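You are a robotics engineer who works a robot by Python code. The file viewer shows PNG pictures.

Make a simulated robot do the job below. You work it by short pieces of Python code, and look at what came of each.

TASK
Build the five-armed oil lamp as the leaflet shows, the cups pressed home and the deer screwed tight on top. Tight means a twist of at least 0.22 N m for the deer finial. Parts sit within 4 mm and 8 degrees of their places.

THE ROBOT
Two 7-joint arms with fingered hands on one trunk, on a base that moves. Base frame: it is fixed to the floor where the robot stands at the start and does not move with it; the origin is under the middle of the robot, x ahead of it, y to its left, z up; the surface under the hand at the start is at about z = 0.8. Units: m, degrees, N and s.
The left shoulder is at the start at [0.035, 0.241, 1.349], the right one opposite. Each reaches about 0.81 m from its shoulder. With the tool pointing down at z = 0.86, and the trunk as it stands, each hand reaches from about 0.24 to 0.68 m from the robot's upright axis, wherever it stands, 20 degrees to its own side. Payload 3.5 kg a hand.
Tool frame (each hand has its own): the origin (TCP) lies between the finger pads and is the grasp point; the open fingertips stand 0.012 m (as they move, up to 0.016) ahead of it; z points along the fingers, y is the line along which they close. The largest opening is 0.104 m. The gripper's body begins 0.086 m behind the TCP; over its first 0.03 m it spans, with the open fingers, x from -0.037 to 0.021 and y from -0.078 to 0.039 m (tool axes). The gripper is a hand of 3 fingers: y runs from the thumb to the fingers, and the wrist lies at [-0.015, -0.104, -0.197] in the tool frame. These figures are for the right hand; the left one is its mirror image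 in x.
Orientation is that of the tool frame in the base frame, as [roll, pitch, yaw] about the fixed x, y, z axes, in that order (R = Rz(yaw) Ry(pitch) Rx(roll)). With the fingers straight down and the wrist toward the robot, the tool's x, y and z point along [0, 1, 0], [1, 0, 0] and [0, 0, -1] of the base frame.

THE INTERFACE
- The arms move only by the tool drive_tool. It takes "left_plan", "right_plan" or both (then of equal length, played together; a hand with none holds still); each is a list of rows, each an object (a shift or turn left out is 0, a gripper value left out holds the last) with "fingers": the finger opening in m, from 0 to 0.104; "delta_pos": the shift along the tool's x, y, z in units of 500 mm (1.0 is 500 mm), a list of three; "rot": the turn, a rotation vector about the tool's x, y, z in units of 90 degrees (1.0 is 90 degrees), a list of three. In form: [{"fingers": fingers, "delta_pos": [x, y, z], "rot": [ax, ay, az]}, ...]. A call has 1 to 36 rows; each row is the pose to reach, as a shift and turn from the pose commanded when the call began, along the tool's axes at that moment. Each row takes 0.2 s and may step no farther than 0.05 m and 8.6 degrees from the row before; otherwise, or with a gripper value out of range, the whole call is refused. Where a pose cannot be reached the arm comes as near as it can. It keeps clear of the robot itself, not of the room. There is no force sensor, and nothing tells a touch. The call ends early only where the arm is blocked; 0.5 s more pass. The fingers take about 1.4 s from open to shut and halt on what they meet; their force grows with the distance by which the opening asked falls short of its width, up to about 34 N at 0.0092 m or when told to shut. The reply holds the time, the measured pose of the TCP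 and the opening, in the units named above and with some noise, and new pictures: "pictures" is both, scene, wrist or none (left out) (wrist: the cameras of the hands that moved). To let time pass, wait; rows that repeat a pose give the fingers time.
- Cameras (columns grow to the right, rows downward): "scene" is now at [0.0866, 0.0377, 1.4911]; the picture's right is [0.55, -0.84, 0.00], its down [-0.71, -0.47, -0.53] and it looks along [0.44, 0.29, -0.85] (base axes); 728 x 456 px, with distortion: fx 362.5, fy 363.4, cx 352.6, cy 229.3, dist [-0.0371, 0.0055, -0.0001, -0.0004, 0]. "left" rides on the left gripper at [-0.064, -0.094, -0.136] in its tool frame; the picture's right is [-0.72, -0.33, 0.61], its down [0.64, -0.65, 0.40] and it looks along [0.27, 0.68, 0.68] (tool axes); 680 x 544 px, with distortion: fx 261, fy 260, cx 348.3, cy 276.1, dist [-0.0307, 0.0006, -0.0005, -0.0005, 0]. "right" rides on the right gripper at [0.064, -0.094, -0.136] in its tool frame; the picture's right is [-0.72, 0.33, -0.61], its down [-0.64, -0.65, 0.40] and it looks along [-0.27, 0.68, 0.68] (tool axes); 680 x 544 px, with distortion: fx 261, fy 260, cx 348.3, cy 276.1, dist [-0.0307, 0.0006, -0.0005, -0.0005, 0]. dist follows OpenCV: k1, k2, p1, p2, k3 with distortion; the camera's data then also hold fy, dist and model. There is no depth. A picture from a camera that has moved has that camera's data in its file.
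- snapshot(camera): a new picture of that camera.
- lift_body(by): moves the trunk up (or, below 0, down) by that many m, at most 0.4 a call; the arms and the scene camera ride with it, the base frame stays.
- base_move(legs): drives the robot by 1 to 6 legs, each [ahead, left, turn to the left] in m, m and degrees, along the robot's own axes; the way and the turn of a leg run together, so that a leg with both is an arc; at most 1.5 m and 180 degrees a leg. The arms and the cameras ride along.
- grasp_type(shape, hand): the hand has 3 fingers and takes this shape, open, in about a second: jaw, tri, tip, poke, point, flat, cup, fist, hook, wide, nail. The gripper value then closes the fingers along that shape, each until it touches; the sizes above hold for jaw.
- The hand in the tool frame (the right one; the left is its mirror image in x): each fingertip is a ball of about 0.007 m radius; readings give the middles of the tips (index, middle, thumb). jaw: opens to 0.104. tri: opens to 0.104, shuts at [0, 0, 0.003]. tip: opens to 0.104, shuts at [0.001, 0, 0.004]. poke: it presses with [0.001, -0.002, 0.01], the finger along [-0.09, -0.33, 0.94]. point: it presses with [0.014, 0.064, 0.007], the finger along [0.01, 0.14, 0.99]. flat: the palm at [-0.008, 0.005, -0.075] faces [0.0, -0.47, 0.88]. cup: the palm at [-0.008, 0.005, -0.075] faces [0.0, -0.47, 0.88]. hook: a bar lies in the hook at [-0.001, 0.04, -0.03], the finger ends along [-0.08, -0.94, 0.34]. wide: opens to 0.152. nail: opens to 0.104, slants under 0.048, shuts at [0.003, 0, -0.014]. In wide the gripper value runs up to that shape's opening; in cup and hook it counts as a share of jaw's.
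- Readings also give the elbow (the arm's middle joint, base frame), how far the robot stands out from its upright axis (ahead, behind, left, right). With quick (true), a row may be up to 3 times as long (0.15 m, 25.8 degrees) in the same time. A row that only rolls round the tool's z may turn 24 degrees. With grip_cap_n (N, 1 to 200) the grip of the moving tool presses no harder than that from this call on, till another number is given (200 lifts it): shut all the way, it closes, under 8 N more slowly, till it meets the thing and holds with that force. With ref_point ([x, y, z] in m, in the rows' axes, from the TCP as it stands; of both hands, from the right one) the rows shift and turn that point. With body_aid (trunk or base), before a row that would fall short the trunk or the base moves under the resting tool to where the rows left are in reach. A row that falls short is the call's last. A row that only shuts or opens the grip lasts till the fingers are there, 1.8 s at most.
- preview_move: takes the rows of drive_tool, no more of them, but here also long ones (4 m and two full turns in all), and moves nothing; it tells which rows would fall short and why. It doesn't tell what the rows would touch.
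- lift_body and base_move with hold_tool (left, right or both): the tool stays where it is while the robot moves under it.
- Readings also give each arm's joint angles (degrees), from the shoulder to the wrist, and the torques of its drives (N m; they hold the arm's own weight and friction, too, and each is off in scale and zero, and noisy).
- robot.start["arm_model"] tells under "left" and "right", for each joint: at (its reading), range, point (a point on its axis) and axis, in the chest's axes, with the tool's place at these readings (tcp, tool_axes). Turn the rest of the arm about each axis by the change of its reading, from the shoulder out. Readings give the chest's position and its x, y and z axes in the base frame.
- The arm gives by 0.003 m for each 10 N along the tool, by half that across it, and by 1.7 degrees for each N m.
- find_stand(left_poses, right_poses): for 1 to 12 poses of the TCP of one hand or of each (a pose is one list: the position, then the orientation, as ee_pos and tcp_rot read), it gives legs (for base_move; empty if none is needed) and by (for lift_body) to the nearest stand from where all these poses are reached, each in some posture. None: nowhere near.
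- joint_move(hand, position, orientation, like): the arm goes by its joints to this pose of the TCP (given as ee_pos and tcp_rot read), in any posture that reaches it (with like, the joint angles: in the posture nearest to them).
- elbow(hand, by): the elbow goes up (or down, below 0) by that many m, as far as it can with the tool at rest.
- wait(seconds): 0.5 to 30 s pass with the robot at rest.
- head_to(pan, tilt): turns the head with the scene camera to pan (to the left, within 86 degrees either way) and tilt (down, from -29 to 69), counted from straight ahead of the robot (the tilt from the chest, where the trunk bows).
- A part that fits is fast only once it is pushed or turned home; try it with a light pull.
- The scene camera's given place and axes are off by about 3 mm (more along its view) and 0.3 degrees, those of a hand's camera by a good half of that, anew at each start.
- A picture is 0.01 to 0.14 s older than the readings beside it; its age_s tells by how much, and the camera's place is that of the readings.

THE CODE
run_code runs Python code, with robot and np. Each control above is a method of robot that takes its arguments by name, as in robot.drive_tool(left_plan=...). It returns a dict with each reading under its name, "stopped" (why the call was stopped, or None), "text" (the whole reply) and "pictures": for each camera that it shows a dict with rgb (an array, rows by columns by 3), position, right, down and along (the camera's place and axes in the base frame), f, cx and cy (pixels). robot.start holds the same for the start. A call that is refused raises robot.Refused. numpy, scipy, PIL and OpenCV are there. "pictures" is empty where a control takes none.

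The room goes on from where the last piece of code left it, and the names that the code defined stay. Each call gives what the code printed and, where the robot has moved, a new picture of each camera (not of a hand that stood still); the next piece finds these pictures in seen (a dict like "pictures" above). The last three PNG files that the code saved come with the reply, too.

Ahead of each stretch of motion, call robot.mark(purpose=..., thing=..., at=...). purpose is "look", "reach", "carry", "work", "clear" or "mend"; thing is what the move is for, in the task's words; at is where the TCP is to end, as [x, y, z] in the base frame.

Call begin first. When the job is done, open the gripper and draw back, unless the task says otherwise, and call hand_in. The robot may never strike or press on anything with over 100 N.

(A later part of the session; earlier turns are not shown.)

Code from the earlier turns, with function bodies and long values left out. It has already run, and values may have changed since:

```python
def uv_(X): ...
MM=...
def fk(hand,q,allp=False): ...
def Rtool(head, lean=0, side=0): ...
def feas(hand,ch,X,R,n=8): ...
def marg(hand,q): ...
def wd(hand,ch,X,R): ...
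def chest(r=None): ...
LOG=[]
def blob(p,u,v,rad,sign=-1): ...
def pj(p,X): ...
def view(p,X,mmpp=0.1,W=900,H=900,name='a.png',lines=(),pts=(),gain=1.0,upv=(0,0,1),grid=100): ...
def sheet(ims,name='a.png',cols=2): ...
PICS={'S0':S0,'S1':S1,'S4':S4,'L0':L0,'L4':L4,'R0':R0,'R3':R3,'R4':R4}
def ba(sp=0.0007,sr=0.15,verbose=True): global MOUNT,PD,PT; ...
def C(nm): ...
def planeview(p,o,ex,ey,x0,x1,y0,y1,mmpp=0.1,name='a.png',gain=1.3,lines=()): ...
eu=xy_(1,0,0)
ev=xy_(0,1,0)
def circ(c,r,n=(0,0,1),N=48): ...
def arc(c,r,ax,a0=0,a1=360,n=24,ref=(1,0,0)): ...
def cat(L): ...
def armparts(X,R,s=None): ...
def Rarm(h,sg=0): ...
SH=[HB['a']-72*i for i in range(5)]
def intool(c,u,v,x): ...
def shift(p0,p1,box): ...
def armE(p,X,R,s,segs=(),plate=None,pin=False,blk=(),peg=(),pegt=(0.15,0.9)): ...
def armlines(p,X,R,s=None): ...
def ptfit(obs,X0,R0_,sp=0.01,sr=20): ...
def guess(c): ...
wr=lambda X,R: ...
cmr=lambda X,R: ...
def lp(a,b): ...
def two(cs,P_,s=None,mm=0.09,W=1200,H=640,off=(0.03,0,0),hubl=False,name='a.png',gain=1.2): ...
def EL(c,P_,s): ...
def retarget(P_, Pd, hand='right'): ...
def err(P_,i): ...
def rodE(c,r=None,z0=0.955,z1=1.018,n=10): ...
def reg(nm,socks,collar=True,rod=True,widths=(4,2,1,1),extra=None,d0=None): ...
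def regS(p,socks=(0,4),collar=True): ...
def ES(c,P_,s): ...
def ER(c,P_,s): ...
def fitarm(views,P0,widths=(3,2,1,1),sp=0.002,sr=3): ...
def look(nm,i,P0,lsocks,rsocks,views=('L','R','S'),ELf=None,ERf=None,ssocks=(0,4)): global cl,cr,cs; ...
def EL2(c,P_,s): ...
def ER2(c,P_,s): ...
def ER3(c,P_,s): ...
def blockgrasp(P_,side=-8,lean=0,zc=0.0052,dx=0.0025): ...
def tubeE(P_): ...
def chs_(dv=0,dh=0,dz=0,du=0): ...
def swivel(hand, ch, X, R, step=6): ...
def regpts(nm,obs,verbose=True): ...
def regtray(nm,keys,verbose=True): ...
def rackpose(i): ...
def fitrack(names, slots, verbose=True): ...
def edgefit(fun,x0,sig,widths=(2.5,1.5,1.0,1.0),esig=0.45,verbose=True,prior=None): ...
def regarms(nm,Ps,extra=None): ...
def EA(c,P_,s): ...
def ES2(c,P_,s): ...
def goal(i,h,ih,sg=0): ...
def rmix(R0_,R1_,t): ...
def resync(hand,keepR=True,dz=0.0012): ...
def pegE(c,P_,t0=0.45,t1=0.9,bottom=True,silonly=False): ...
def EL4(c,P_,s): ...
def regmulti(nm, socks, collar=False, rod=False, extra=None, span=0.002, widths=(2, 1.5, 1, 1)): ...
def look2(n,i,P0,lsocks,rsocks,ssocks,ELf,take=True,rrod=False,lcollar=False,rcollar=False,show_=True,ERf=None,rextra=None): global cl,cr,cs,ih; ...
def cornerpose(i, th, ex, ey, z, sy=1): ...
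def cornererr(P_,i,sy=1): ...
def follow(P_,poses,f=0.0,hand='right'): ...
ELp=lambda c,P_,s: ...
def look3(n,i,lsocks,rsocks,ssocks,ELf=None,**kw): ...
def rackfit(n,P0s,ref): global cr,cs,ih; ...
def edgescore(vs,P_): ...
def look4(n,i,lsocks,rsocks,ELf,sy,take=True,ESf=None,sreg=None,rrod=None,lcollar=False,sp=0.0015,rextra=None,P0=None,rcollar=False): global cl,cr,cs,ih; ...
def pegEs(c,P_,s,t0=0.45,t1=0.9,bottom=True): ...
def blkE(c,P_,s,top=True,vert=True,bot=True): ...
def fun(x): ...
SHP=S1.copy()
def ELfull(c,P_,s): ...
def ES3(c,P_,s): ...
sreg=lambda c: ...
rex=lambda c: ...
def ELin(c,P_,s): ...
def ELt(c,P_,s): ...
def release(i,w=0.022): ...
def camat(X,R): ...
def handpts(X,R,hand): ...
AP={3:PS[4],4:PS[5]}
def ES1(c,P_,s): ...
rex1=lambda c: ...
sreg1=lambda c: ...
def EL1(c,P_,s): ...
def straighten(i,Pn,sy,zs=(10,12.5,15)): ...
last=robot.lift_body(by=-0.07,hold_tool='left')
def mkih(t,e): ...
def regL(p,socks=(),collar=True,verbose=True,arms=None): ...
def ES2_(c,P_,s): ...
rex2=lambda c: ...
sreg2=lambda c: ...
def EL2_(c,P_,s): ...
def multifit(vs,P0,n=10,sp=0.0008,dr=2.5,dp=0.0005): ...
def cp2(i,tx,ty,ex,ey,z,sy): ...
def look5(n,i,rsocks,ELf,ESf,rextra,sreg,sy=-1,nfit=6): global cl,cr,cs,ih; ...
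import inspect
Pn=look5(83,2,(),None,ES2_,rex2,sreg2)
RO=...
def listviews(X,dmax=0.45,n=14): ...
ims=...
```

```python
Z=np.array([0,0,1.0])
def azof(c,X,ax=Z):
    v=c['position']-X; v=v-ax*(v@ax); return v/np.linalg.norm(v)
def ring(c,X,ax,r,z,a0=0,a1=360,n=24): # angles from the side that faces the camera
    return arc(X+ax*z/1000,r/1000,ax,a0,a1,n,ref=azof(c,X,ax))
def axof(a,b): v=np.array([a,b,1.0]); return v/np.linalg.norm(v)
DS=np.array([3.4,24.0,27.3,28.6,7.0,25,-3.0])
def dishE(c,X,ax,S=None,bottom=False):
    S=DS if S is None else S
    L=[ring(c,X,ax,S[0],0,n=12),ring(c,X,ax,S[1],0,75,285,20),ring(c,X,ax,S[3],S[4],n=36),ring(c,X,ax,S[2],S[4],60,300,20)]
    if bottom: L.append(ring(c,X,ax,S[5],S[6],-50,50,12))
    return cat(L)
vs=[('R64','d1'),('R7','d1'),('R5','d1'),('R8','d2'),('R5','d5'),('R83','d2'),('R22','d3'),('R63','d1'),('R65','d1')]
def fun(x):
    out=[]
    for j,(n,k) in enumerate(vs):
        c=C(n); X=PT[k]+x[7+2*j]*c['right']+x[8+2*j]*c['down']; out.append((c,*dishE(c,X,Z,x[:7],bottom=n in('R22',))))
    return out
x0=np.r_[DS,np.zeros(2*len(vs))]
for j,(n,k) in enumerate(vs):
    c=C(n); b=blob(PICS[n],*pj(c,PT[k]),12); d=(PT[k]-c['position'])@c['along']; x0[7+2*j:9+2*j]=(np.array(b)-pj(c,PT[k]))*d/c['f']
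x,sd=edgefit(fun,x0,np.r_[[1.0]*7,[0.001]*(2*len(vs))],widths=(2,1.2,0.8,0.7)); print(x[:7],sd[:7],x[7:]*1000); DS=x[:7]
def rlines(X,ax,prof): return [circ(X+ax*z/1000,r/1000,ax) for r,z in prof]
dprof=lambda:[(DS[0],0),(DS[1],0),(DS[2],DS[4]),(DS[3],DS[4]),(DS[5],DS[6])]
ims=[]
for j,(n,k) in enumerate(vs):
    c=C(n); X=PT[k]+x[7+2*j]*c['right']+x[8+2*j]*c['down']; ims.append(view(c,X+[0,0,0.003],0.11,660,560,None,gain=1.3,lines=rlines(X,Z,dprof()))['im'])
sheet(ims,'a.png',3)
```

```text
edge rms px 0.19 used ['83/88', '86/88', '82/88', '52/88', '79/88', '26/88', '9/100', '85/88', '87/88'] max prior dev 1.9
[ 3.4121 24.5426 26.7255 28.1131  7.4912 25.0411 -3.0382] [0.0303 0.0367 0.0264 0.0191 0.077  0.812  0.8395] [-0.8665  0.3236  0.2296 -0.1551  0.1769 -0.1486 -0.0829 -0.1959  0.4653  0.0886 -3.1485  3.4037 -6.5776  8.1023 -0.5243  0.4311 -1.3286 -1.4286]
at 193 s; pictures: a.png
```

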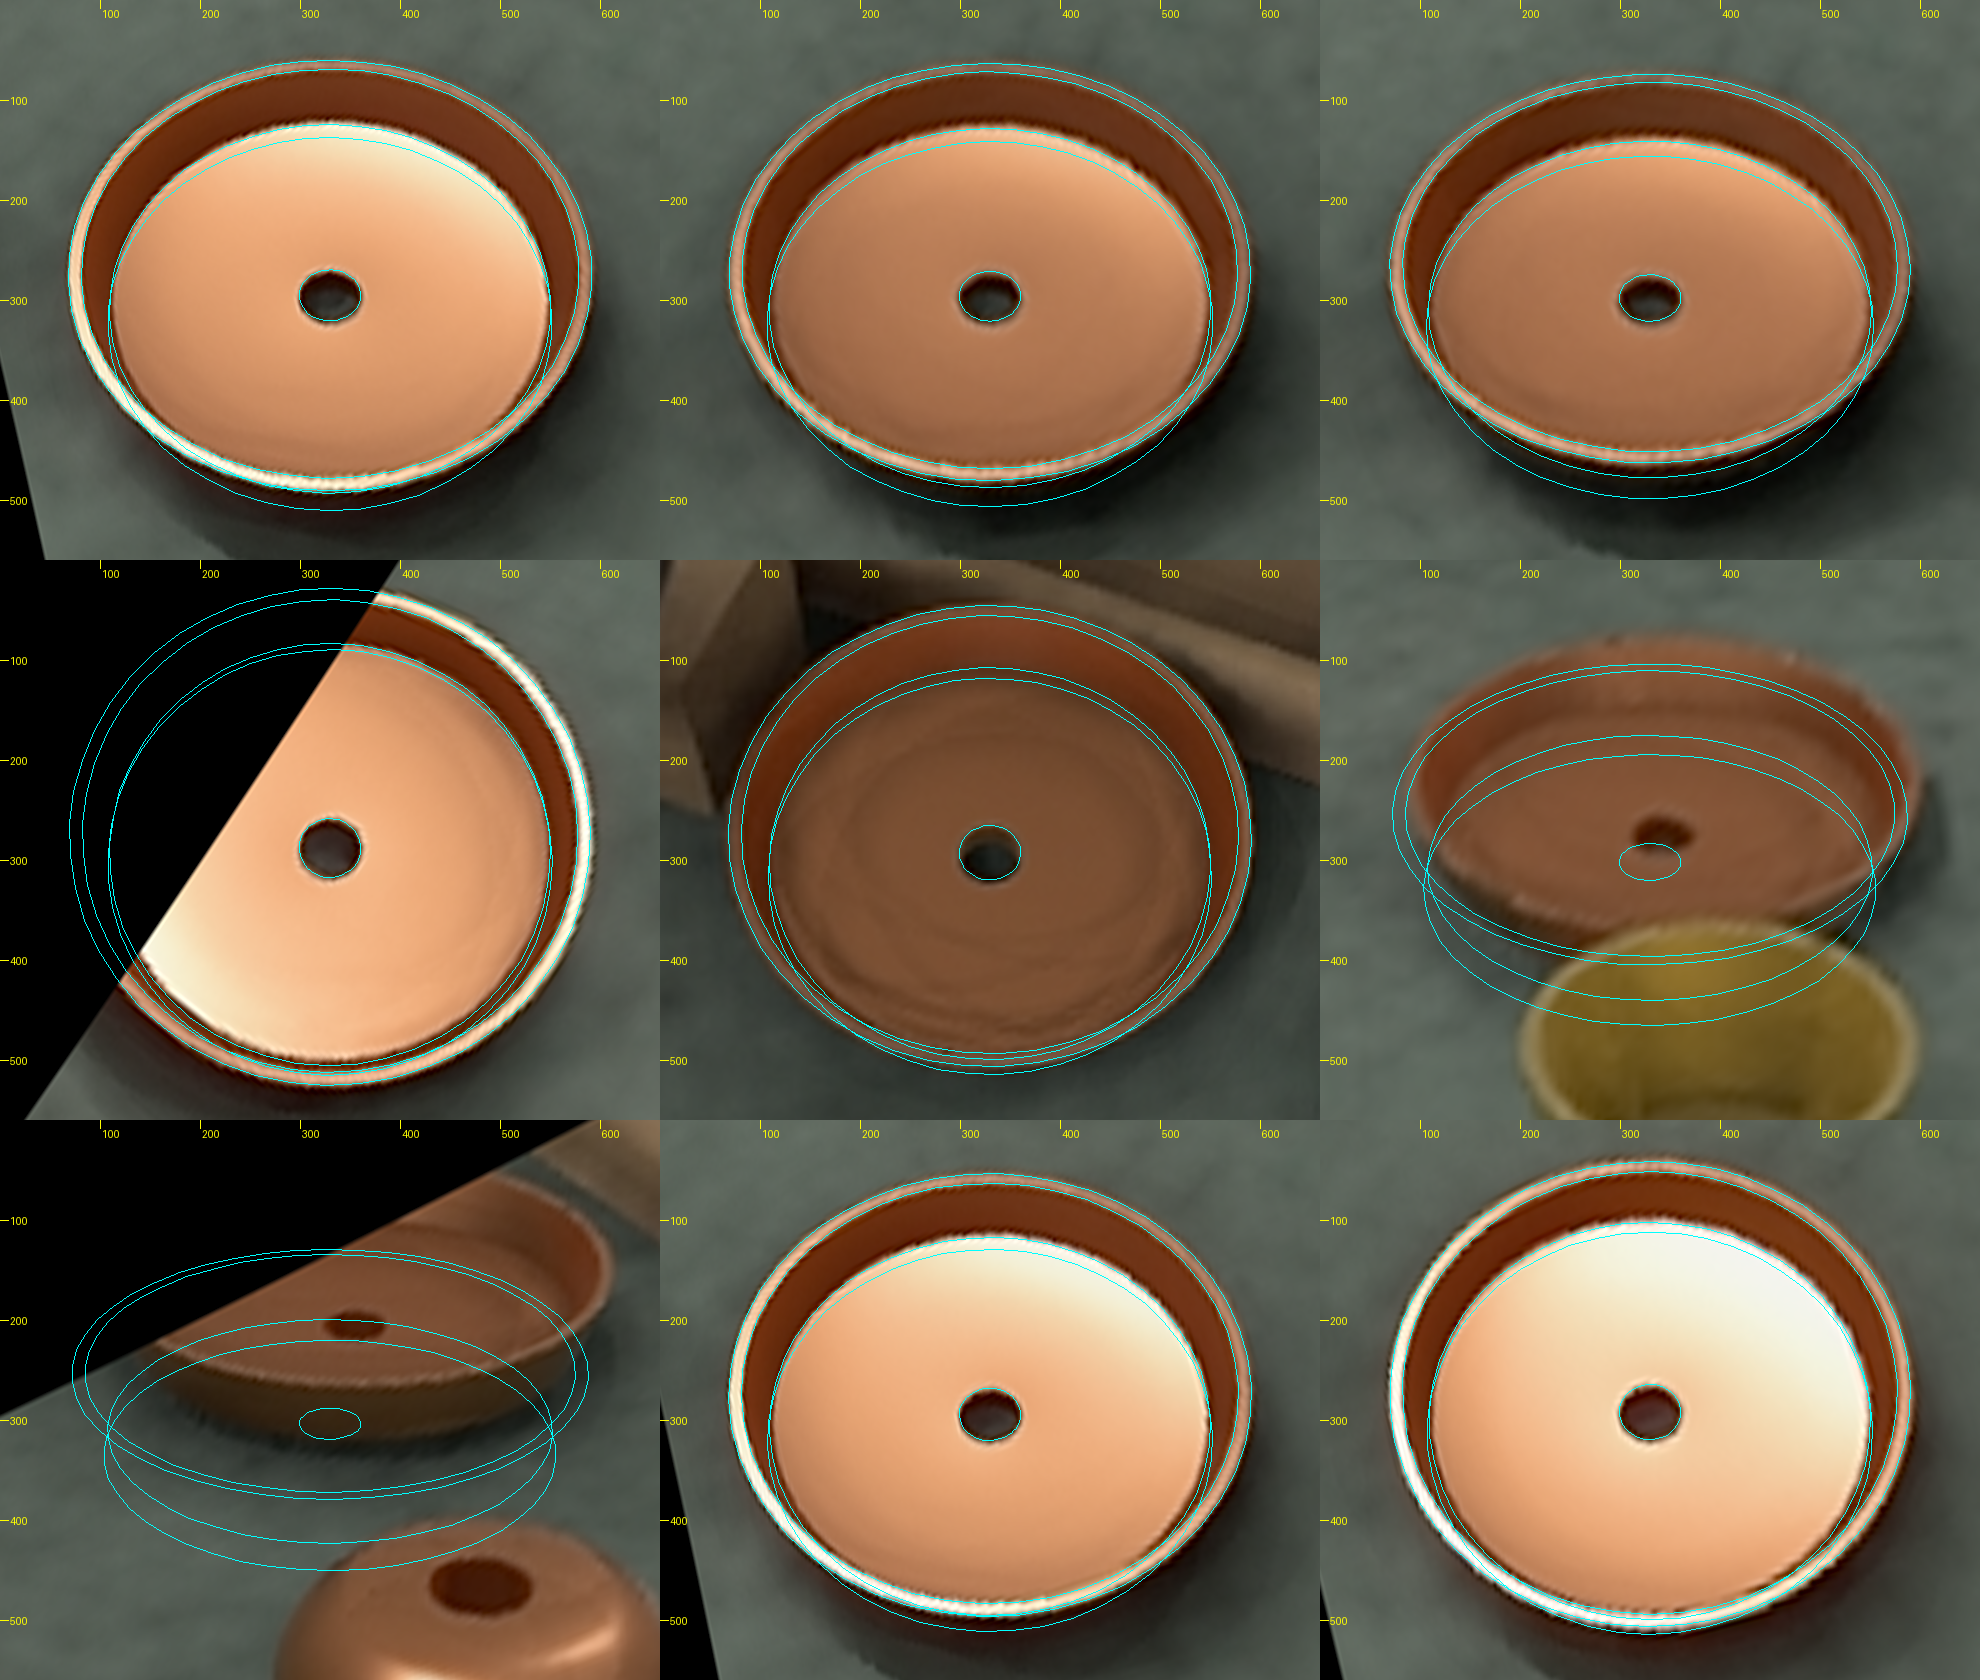

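```python
DS[5]=24.5; DS[6]=-2.5
print(robot.start['arm_model']['right'])
```

```text
{'at': [22.61, -3.91, -30.8, 128.32, -13.0, -115.11, 23.33], 'range': [[-66.0, 170.0], [-23.0, 147.0], [-147.0, 147.0], [2.0, 144.0], [-164.0, 164.0], [-115.0, 115.0], [-172.0, 172.0]], 'point': [[0.02, -0.1735, 0.0], [0.02, -0.2405, 0.0], [0.0547, -0.2344, -0.0833], [0.1581, -0.2053, -0.2674], [0.2139, -0.1627, -0.2054], [0.2847, -0.0948, -0.0435], [0.3195, -0.0948, -0.086]], 'axis': [[0.0, -1.0, 0.0], [-0.9231, 0.0, -0.3845], [0.3836, 0.0681, -0.921], [0.4952, -0.857, 0.1428], [0.3737, 0.3585, 0.8554], [0.3061, -0.9183, 0.2512], [0.6343, 0.0, -0.7731]], 'slides': [False, False, False, False, False, False, False], 'tcp': [0.3972, -0.0798, -0.2363], 'tool_axes': [[0.0001, 1.0, 0.0], [0.9991, -0.0001, 0.0413], [0.0413, 0.0, -0.9991]]}
at 193 s; pictures: none, as the robot has not moved
```

```python
AP[2]=(Pn[0],Rarm(SH[2]+0.6,2.0)@np.eye(3))
ch=chest(); print(ch, ch[0]+ch[1]@MM['right']['pt'][1], ch[0]+ch[1]@MM['left']['pt'][1])
PIN={i:armparts(*AP[i])['pin'] for i in range(5)}
for i in range(5): print(i,PIN[i],uv_(PIN[i]),armparts(*AP[i])['ax'])
def best(hand,ch,X,R,n=10):
    o=feas(hand,ch,X,R,n)
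    if not o: return None
    o.sort(key=lambda q:-marg(hand,q)); q=o[0]; el=ch[0]+ch[1]@fk(hand,q,True)[2][3]; return q,marg(hand,q),el
for nm,X in [(k,PT[k]+[0,0,0.008]) for k in('d1','d2','d3','d4','d5')]+[('pin%d'%i,PIN[i]) for i in range(5)]:
    print(nm,uv_(X))
    for h in(-20,10,40,70,100,130):
        b=best('right',ch,X,Rtool(h),6)
        print('   ',h,'wd %.3f'%wd('right',ch,X,Rtool(h)),None if b is None else (b[0].round(0).astype(int).tolist(),round(b[1]),'elbow v %.2f z %.2f'%(uv_(b[2])[1],b[2][2])))
```

```text
(array([0.0027, 0.1397, 1.3497]), array([[ 0.5778, -0.8158,  0.0237],
       [ 0.8151,  0.5783,  0.0335],
       [-0.041 , -0.0001,  0.9992]])) [0.2105 0.0169 1.3489] [-0.1819  0.2951  1.3489]
0 [0.2968 0.4978 0.9547] [0.4426 0.374  0.9547] [-0.008   0.0346  0.9994]
1 [0.4224 0.4458 0.9556] [0.5445 0.284  0.9556] [0.0268 0.0213 0.9994]
2 [0.4115 0.3105 0.9548] [0.4902 0.1597 0.9548] [ 0.0267 -0.0225  0.9994]
3 [0.2794 0.2781 0.9551] [0.3547 0.172  0.9551] [-0.025  -0.0307  0.9992]
4 [0.2082 0.3951 0.9554] [0.3255 0.3058 0.9554] [-0.0329 -0.0013  0.9995]
d1 [ 0.6294 -0.1525  0.8216]
    -20 wd 0.472 ([-1, 58, -29, 83, 14, -62, 107], 53, 'elbow v -0.25 z 1.18')
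    10 wd 0.470 ([-2, 70, -42, 84, 10, -36, 101], 60, 'elbow v -0.27 z 1.22')
    40 wd 0.493 ([3, 74, -52, 76, -3, -8, 95], 68, 'elbow v -0.27 z 1.24')
    70 wd 0.532 ([-6, 40, 21, 60, 79, -53, -69], 58, 'elbow v -0.22 z 1.12')
    100 wd 0.575 ([15, 48, 1, 31, 93, -70, -108], 29, 'elbow v -0.19 z 1.16')
    130 wd 0.610 None
d2 [ 0.5202 -0.1224  0.8209]
    -20 wd 0.400 ([-25, 36, -2, 105, -7, -74, 96], 39, 'elbow v -0.25 z 1.12')
    10 wd 0.398 ([0, 75, -61, 105, -7, -53, 127], 39, 'elbow v -0.28 z 1.25')
    40 wd 0.417 ([1, 80, -68, 100, -31, -31, 128], 44, 'elbow v -0.28 z 1.27')
    70 wd 0.451 ([-20, 78, -40, 90, 69, 8, -2], 46, 'elbow v -0.30 z 1.27')
    100 wd 0.489 ([-22, 39, 20, 77, 86, -62, -87], 44, 'elbow v -0.25 z 1.13')
    130 wd 0.520 ([-10, 50, 2, 65, 95, -74, -112], 41, 'elbow v -0.25 z 1.15')
d3 [ 0.4118 -0.1827  0.8198]
    -20 wd 0.360 ([-45, 58, -18, 115, -10, -72, 134], 21, 'elbow v -0.32 z 1.22')
    10 wd 0.370 ([-44, 73, -35, 113, -28, -57, 140], 22, 'elbow v -0.32 z 1.26')
    40 wd 0.395 ([-50, 12, 33, 106, 54, -31, -27], 16, 'elbow v -0.24 z 1.15')
    70 wd 0.427 ([-46, 18, 37, 97, 80, -49, -72], 20, 'elbow v -0.25 z 1.14')
    100 wd 0.456 ([-53, 46, 19, 88, 111, -44, -101], 13, 'elbow v -0.32 z 1.21')
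    130 wd 0.476 ([-43, 73, -14, 82, 141, -43, -134], 23, 'elbow v -0.31 z 1.26')
d4 [ 0.3918 -0.2687  0.8201]
    -20 wd 0.381 ([-38, -8, 48, 110, 3, -45, 37], 15, 'elbow v -0.14 z 1.11')
    10 wd 0.403 ([-49, 3, 43, 104, 38, -30, -1], 17, 'elbow v -0.21 z 1.15')
    40 wd 0.437 ([-57, 18, 37, 94, 87, -27, -55], 9, 'elbow v -0.28 z 1.19')
    70 wd 0.471 ([-43, 16, 51, 84, 87, -62, -90], 23, 'elbow v -0.25 z 1.14')
    100 wd 0.498 ([-35, 22, 54, 74, 80, -85, -113], 30, 'elbow v -0.25 z 1.12')
    130 wd 0.512 ([-46, 47, 23, 69, 106, -73, -133], 20, 'elbow v -0.31 z 1.20')
d5 [ 0.525  -0.2932  0.8208]
    -20 wd 0.444 ([-32, 22, 36, 92, 5, -51, 57], 34, 'elbow v -0.24 z 1.11')
    10 wd 0.461 ([21, 4, 104, 87, 14, -69, -66], 27, 'elbow v -0.04 z 1.06')
    40 wd 0.497 ([-24, 21, 56, 74, 66, -54, -58], 42, 'elbow v -0.22 z 1.10')
    70 wd 0.539 ([-17, 31, 58, 56, 72, -74, -93], 41, 'elbow v -0.23 z 1.11')
    100 wd 0.575 None
    130 wd 0.599 None
pin0 [0.4426 0.374  0.9547]
    -20 wd 0.540 ([67, -8, -92, 56, 45, -106, 140], 9, 'elbow v 0.16 z 1.22')
    10 wd 0.490 ([90, -6, -128, 77, 67, -79, 139], 17, 'elbow v 0.16 z 1.32')
    40 wd 0.448 ([35, 5, -55, 91, -5, -92, 67], 23, 'elbow v 0.05 z 1.10')
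    70 wd 0.431 ([55, 23, -80, 96, 23, -69, 62], 46, 'elbow v 0.01 z 1.18')
    100 wd 0.445 ([42, 22, -57, 92, 39, -61, 9], 45, 'elbow v -0.01 z 1.14')
    130 wd 0.484 ([52, 22, -65, 79, 72, -57, -33], 45, 'elbow v 0.01 z 1.17')
pin1 [0.5445 0.284  0.9556]
    -20 wd 0.503 ([32, -16, -12, 72, -46, -102, 82], 7, 'elbow v 0.12 z 1.11')
    10 wd 0.456 ([59, 24, -80, 89, 24, -96, 108], 19, 'elbow v 0.01 z 1.19')
    40 wd 0.426 ([37, 26, -51, 98, 9, -83, 64], 32, 'elbow v -0.04 z 1.13')
    70 wd 0.425 ([51, 40, -71, 98, 32, -57, 47], 46, 'elbow v -0.08 z 1.19')
    100 wd 0.454 ([54, 42, -71, 89, 64, -44, -1], 55, 'elbow v -0.09 z 1.21')
    130 wd 0.501 ([57, 36, -68, 73, 92, -56, -54], 59, 'elbow v -0.05 z 1.21')
pin2 [0.4902 0.1597 0.9548]
    -20 wd 0.384 ([8, -7, -15, 109, -45, -109, 72], 6, 'elbow v 0.02 z 1.05')
    10 wd 0.342 ([0, -5, -10, 120, -35, -92, 44], 18, 'elbow v -0.02 z 1.05')
    40 wd 0.319 ([17, 46, -46, 125, 8, -85, 70], 19, 'elbow v -0.17 z 1.14')
    70 wd 0.327 ([28, 61, -58, 123, 24, -57, 51], 21, 'elbow v -0.21 z 1.20')
    100 wd 0.362 ([21, 59, -43, 115, 57, -48, -3], 29, 'elbow v -0.21 z 1.19')
    130 wd 0.408 ([54, 62, -78, 102, 96, -43, -50], 42, 'elbow v -0.18 z 1.25')
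pin3 [0.3547 0.172  0.9551]
    -20 wd 0.346 ([-12, -19, -28, 119, -65, -107, 76], 4, 'elbow v 0.01 z 1.07')
    10 wd 0.303 ([-15, -5, -33, 129, -50, -99, 58], 15, 'elbow v -0.06 z 1.06')
    40 wd 0.268 ([19, 37, -69, 137, -9, -104, 85], 7, 'elbow v -0.13 z 1.11')
    70 wd 0.257 ([19, 50, -66, 139, 2, -78, 62], 5, 'elbow v -0.18 z 1.15')
    100 wd 0.274 ([25, 59, -66, 135, 24, -54, 32], 9, 'elbow v -0.20 z 1.19')
    130 wd 0.311 ([39, 60, -73, 127, 60, -44, -14], 17, 'elbow v -0.19 z 1.21')
pin4 [0.3255 0.3058 0.9554]
    -20 wd 0.458 None
    10 wd 0.410 ([73, 1, -111, 102, 49, -108, 153], 7, 'elbow v 0.13 z 1.24')
    40 wd 0.365 ([2, -6, -46, 114, -36, -95, 50], 17, 'elbow v -0.00 z 1.05')
    70 wd 0.339 ([56, 25, -97, 120, 14, -85, 85], 24, 'elbow v -0.00 z 1.18')
    100 wd 0.342 ([22, 24, -54, 120, 20, -74, 18], 24, 'elbow v -0.07 z 1.08')
    130 wd 0.373 ([17, 16, -38, 112, 41, -80, -28], 32, 'elbow v -0.05 z 1.07')
at 193 s; pictures: none, as the robot has not moved
```

```python
for cm,r in LOG[-22:]:
    X,R=cm['right']; y=R[:,1]; print(r['time'],X,'head %.0f'%np.degrees(np.arctan2(y[1],y[0])),np.round(r['right_joint angles']).astype(int).tolist(),np.round(uv_(np.array(r['right_elbow'])),2),r['chest position'][2])
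print(SHP*1000); print(last['text'])
```

```text
152.0 [ 0.7041 -0.0696  0.8654] head 20 [-16, 53, -4, 56, 28, -16, 37] [ 0.32 -0.27  1.23] 1.4203
154.4 [ 0.7035 -0.0677  0.8488] head 20 [-12, 51, -8, 51, 29, -14, 35] [ 0.32 -0.26  1.23] 1.4203
156.1 [ 0.7035 -0.0677  0.9088] head 20 [-28, 57, 5, 70, 27, -23, 42] [ 0.3  -0.29  1.26] 1.4203
161.0 [0.3604 0.4009 0.9685] head -53 [53, 9, -65, 53, 50, -108, 139] [0.41 0.07 1.25] 1.4185
161.9 [0.3617 0.3998 0.9633] head -52 [52, 10, -65, 57, 49, -107, 140] [0.41 0.06 1.24] 1.4187
163.2 [0.3638 0.3993 0.957 ] head -51 [52, 10, -65, 56, 48, -106, 139] [0.41 0.06 1.24] 1.4187
165.1 [0.3542 0.4021 0.9469] head -50 [52, 0, -74, 47, 38, -109, 149] [0.38 0.11 1.24] 1.4187
166.1 [0.3546 0.4024 0.9399] head -50 [52, -1, -74, 45, 37, -108, 148] [0.37 0.11 1.24] 1.4187
167.5 [0.3546 0.4024 0.9419] head -50 [52, -1, -74, 45, 37, -108, 148] [0.37 0.11 1.24] 1.4187
171.4 [ 0.7436 -0.056   0.9684] head 20 [37, 86, -93, 71, 10, -14, 103] [ 0.4  -0.29  1.38] 1.4209
174.0 [ 0.7625 -0.0495  0.8654] head 20 [16, 77, -66, 59, 20, -11, 86] [ 0.4  -0.27  1.26] 1.3494
176.3 [ 0.7632 -0.0478  0.8496] head 20 [18, 74, -67, 54, 21, -10, 84] [ 0.4  -0.26  1.24] 1.3489
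178.0 [ 0.7632 -0.0478  0.9096] head 20 [18, 85, -67, 69, 26, -14, 83] [ 0.4  -0.28  1.3 ] 1.3486
185.2 [0.3524 0.3557 0.9702] head -123 [56, 35, -69, 90, -93, 95, 42] [ 0.47 -0.05  1.2 ] 1.3499
186.3 [0.3556 0.3536 0.9636] head -124 [55, 37, -69, 92, -94, 93, 42] [ 0.47 -0.06  1.21] 1.3499
187.5 [0.3546 0.3514 0.9573] head -123 [54, 37, -69, 92, -95, 92, 41] [ 0.47 -0.06  1.2 ] 1.35
188.2 [0.3539 0.3524 0.9618] head -123 [55, 37, -69, 92, -95, 92, 41] [ 0.47 -0.06  1.2 ] 1.3499
188.8 [0.3536 0.352  0.9587] head -123 [55, 37, -69, 92, -95, 92, 41] [ 0.47 -0.06  1.2 ] 1.3499
190.0 [0.3544 0.3495 0.9561] head -123 [54, 37, -70, 92, -95, 92, 41] [ 0.47 -0.06  1.2 ] 1.3499
191.4 [0.3531 0.3585 0.9551] head -121 [61, 24, -76, 74, -92, 104, 43] [0.46 0.01 1.21] 1.3495
192.3 [0.3528 0.3595 0.9472] head -119 [64, 22, -82, 69, -89, 103, 41] [0.46 0.03 1.21] 1.3496
193.0 [0.3528 0.3595 0.9402] head -119 [64, 21, -82, 68, -89, 103, 40] [0.46 0.03 1.21] 1.3497
[ 84.4797   4.9389  81.5146  -7.7478  64.6424 -16.4704  46.9979  -8.8039  32.352   13.9199  17.8401  18.4803   1.893   10.0349  85.6429  15.779    4.248
   9.9474   2.908   12.7978   3.811   20.1419   6.517   10.6889]
time: 193.0
left_ee_pos: [0.2997, 0.5714, 0.9786]
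left_tcp_rot: [149.7, 0.0, 82.0]
left_width: 0.0115
left_shape: jaw
left_fingertips: [[-0.0059, 0.013, 0.0042], [0.0108, 0.0132, 0.0036], [0.0, -0.0144, 0.0027]]
left_joint angles: [42.4, 22.0, -54.0, 72.0, 95.1, -30.9, -57.7]
left_joint torques: [13.65, 0.26, 4.12, 3.7, 0.44, 0.4, -0.03]
left_elbow: [-0.1419, 0.5081, 1.14]
right_ee_pos: [0.3526, 0.3602, 0.9415]
right_tcp_rot: [-178.0, 2.9, -29.2]
right_width: 0.0072
right_shape: jaw
right_fingertips: [[0.0055, 0.0078, 0.0027], [-0.0111, 0.0114, 0.0034], [-0.0015, -0.0111, 0.0033]]
right_joint angles: [63.6, 21.1, -81.8, 67.8, -89.3, 102.7, 40.5]
right_joint torques: [10.61, 0.43, 4.29, 0.74, 0.18, 0.47, -0.11]
right_elbow: [0.4287, 0.1782, 1.2121]
right joints allow a turn about the tool's z of: [130.0, -170.0]
trunk travel left (down, up): [-0.444, 0.31]
robot x, y, heading: [-0.0053, 0.127, 54.6]
stands out: [0.573, 0.24, 0.41, 0.393]
chest position: [0.0027, 0.1397, 1.3497]
chest axes: [[0.5778, 0.8151, -0.041], [-0.8158, 0.5783, -0.0001], [0.0237, 0.0335, 0.9992]]
head pan, tilt: [-22.0, 52.0]
at 193 s; pictures: none, as the robot has not moved
```

```python
ims=[]
for n in ('S0','S83','S38','R0'):
    ims.append(planeview(C(n),np.array([0,0,0.815]),eu,ev,0.32,0.92,-0.36,0.04,mmpp=0.6,name=None,gain=1.4))
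sheet(ims,'a.png',2)
```

```text
at 193 s; pictures: a.png
```

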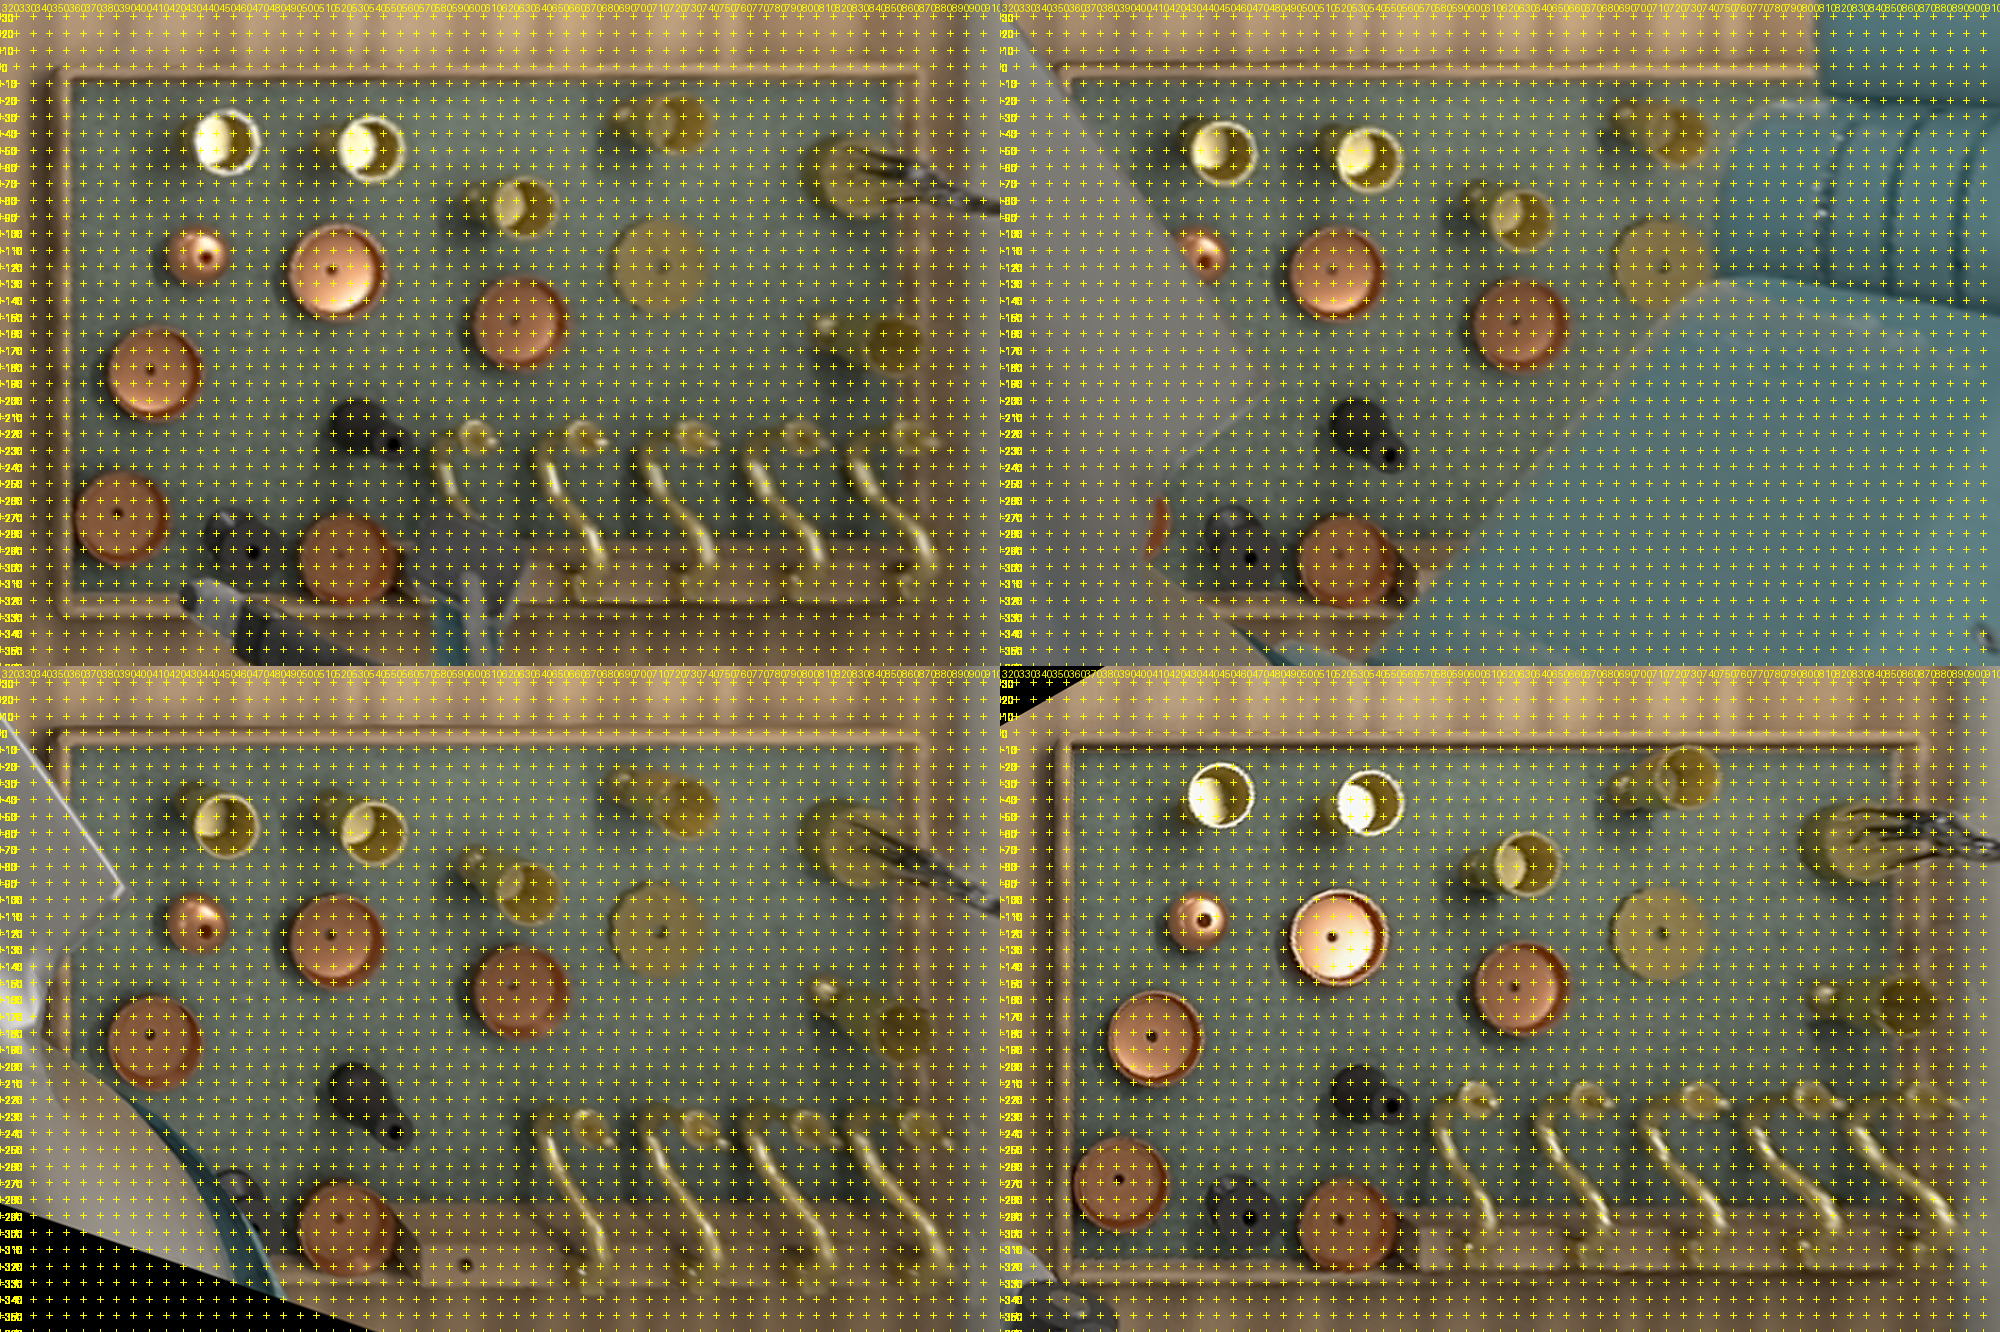

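```python
ims=[view(C(n),PT['d5']+[0,0,0.003],0.17,1000,800,None,gain=1.7)['im'] for n in ('R5','R65','R7')]+[view(C('R83'),(PT['d5']+PT['d4'])/2,0.26,1000,800,None,gain=1.7)['im']]
sheet(ims,'a.png',2)
ims=[planeview(C(n),np.array([0,0,z]),eu,ev,0.34,0.59,-0.35,-0.15,mmpp=0.25,name=None,gain=1.6) for n,z in (('R0',0.81),('R0',0.822),('R5',0.81),('R5',0.822))]
sheet(ims,'b.png',2)
```

```text
at 193 s; pictures: a.png, b.png
```

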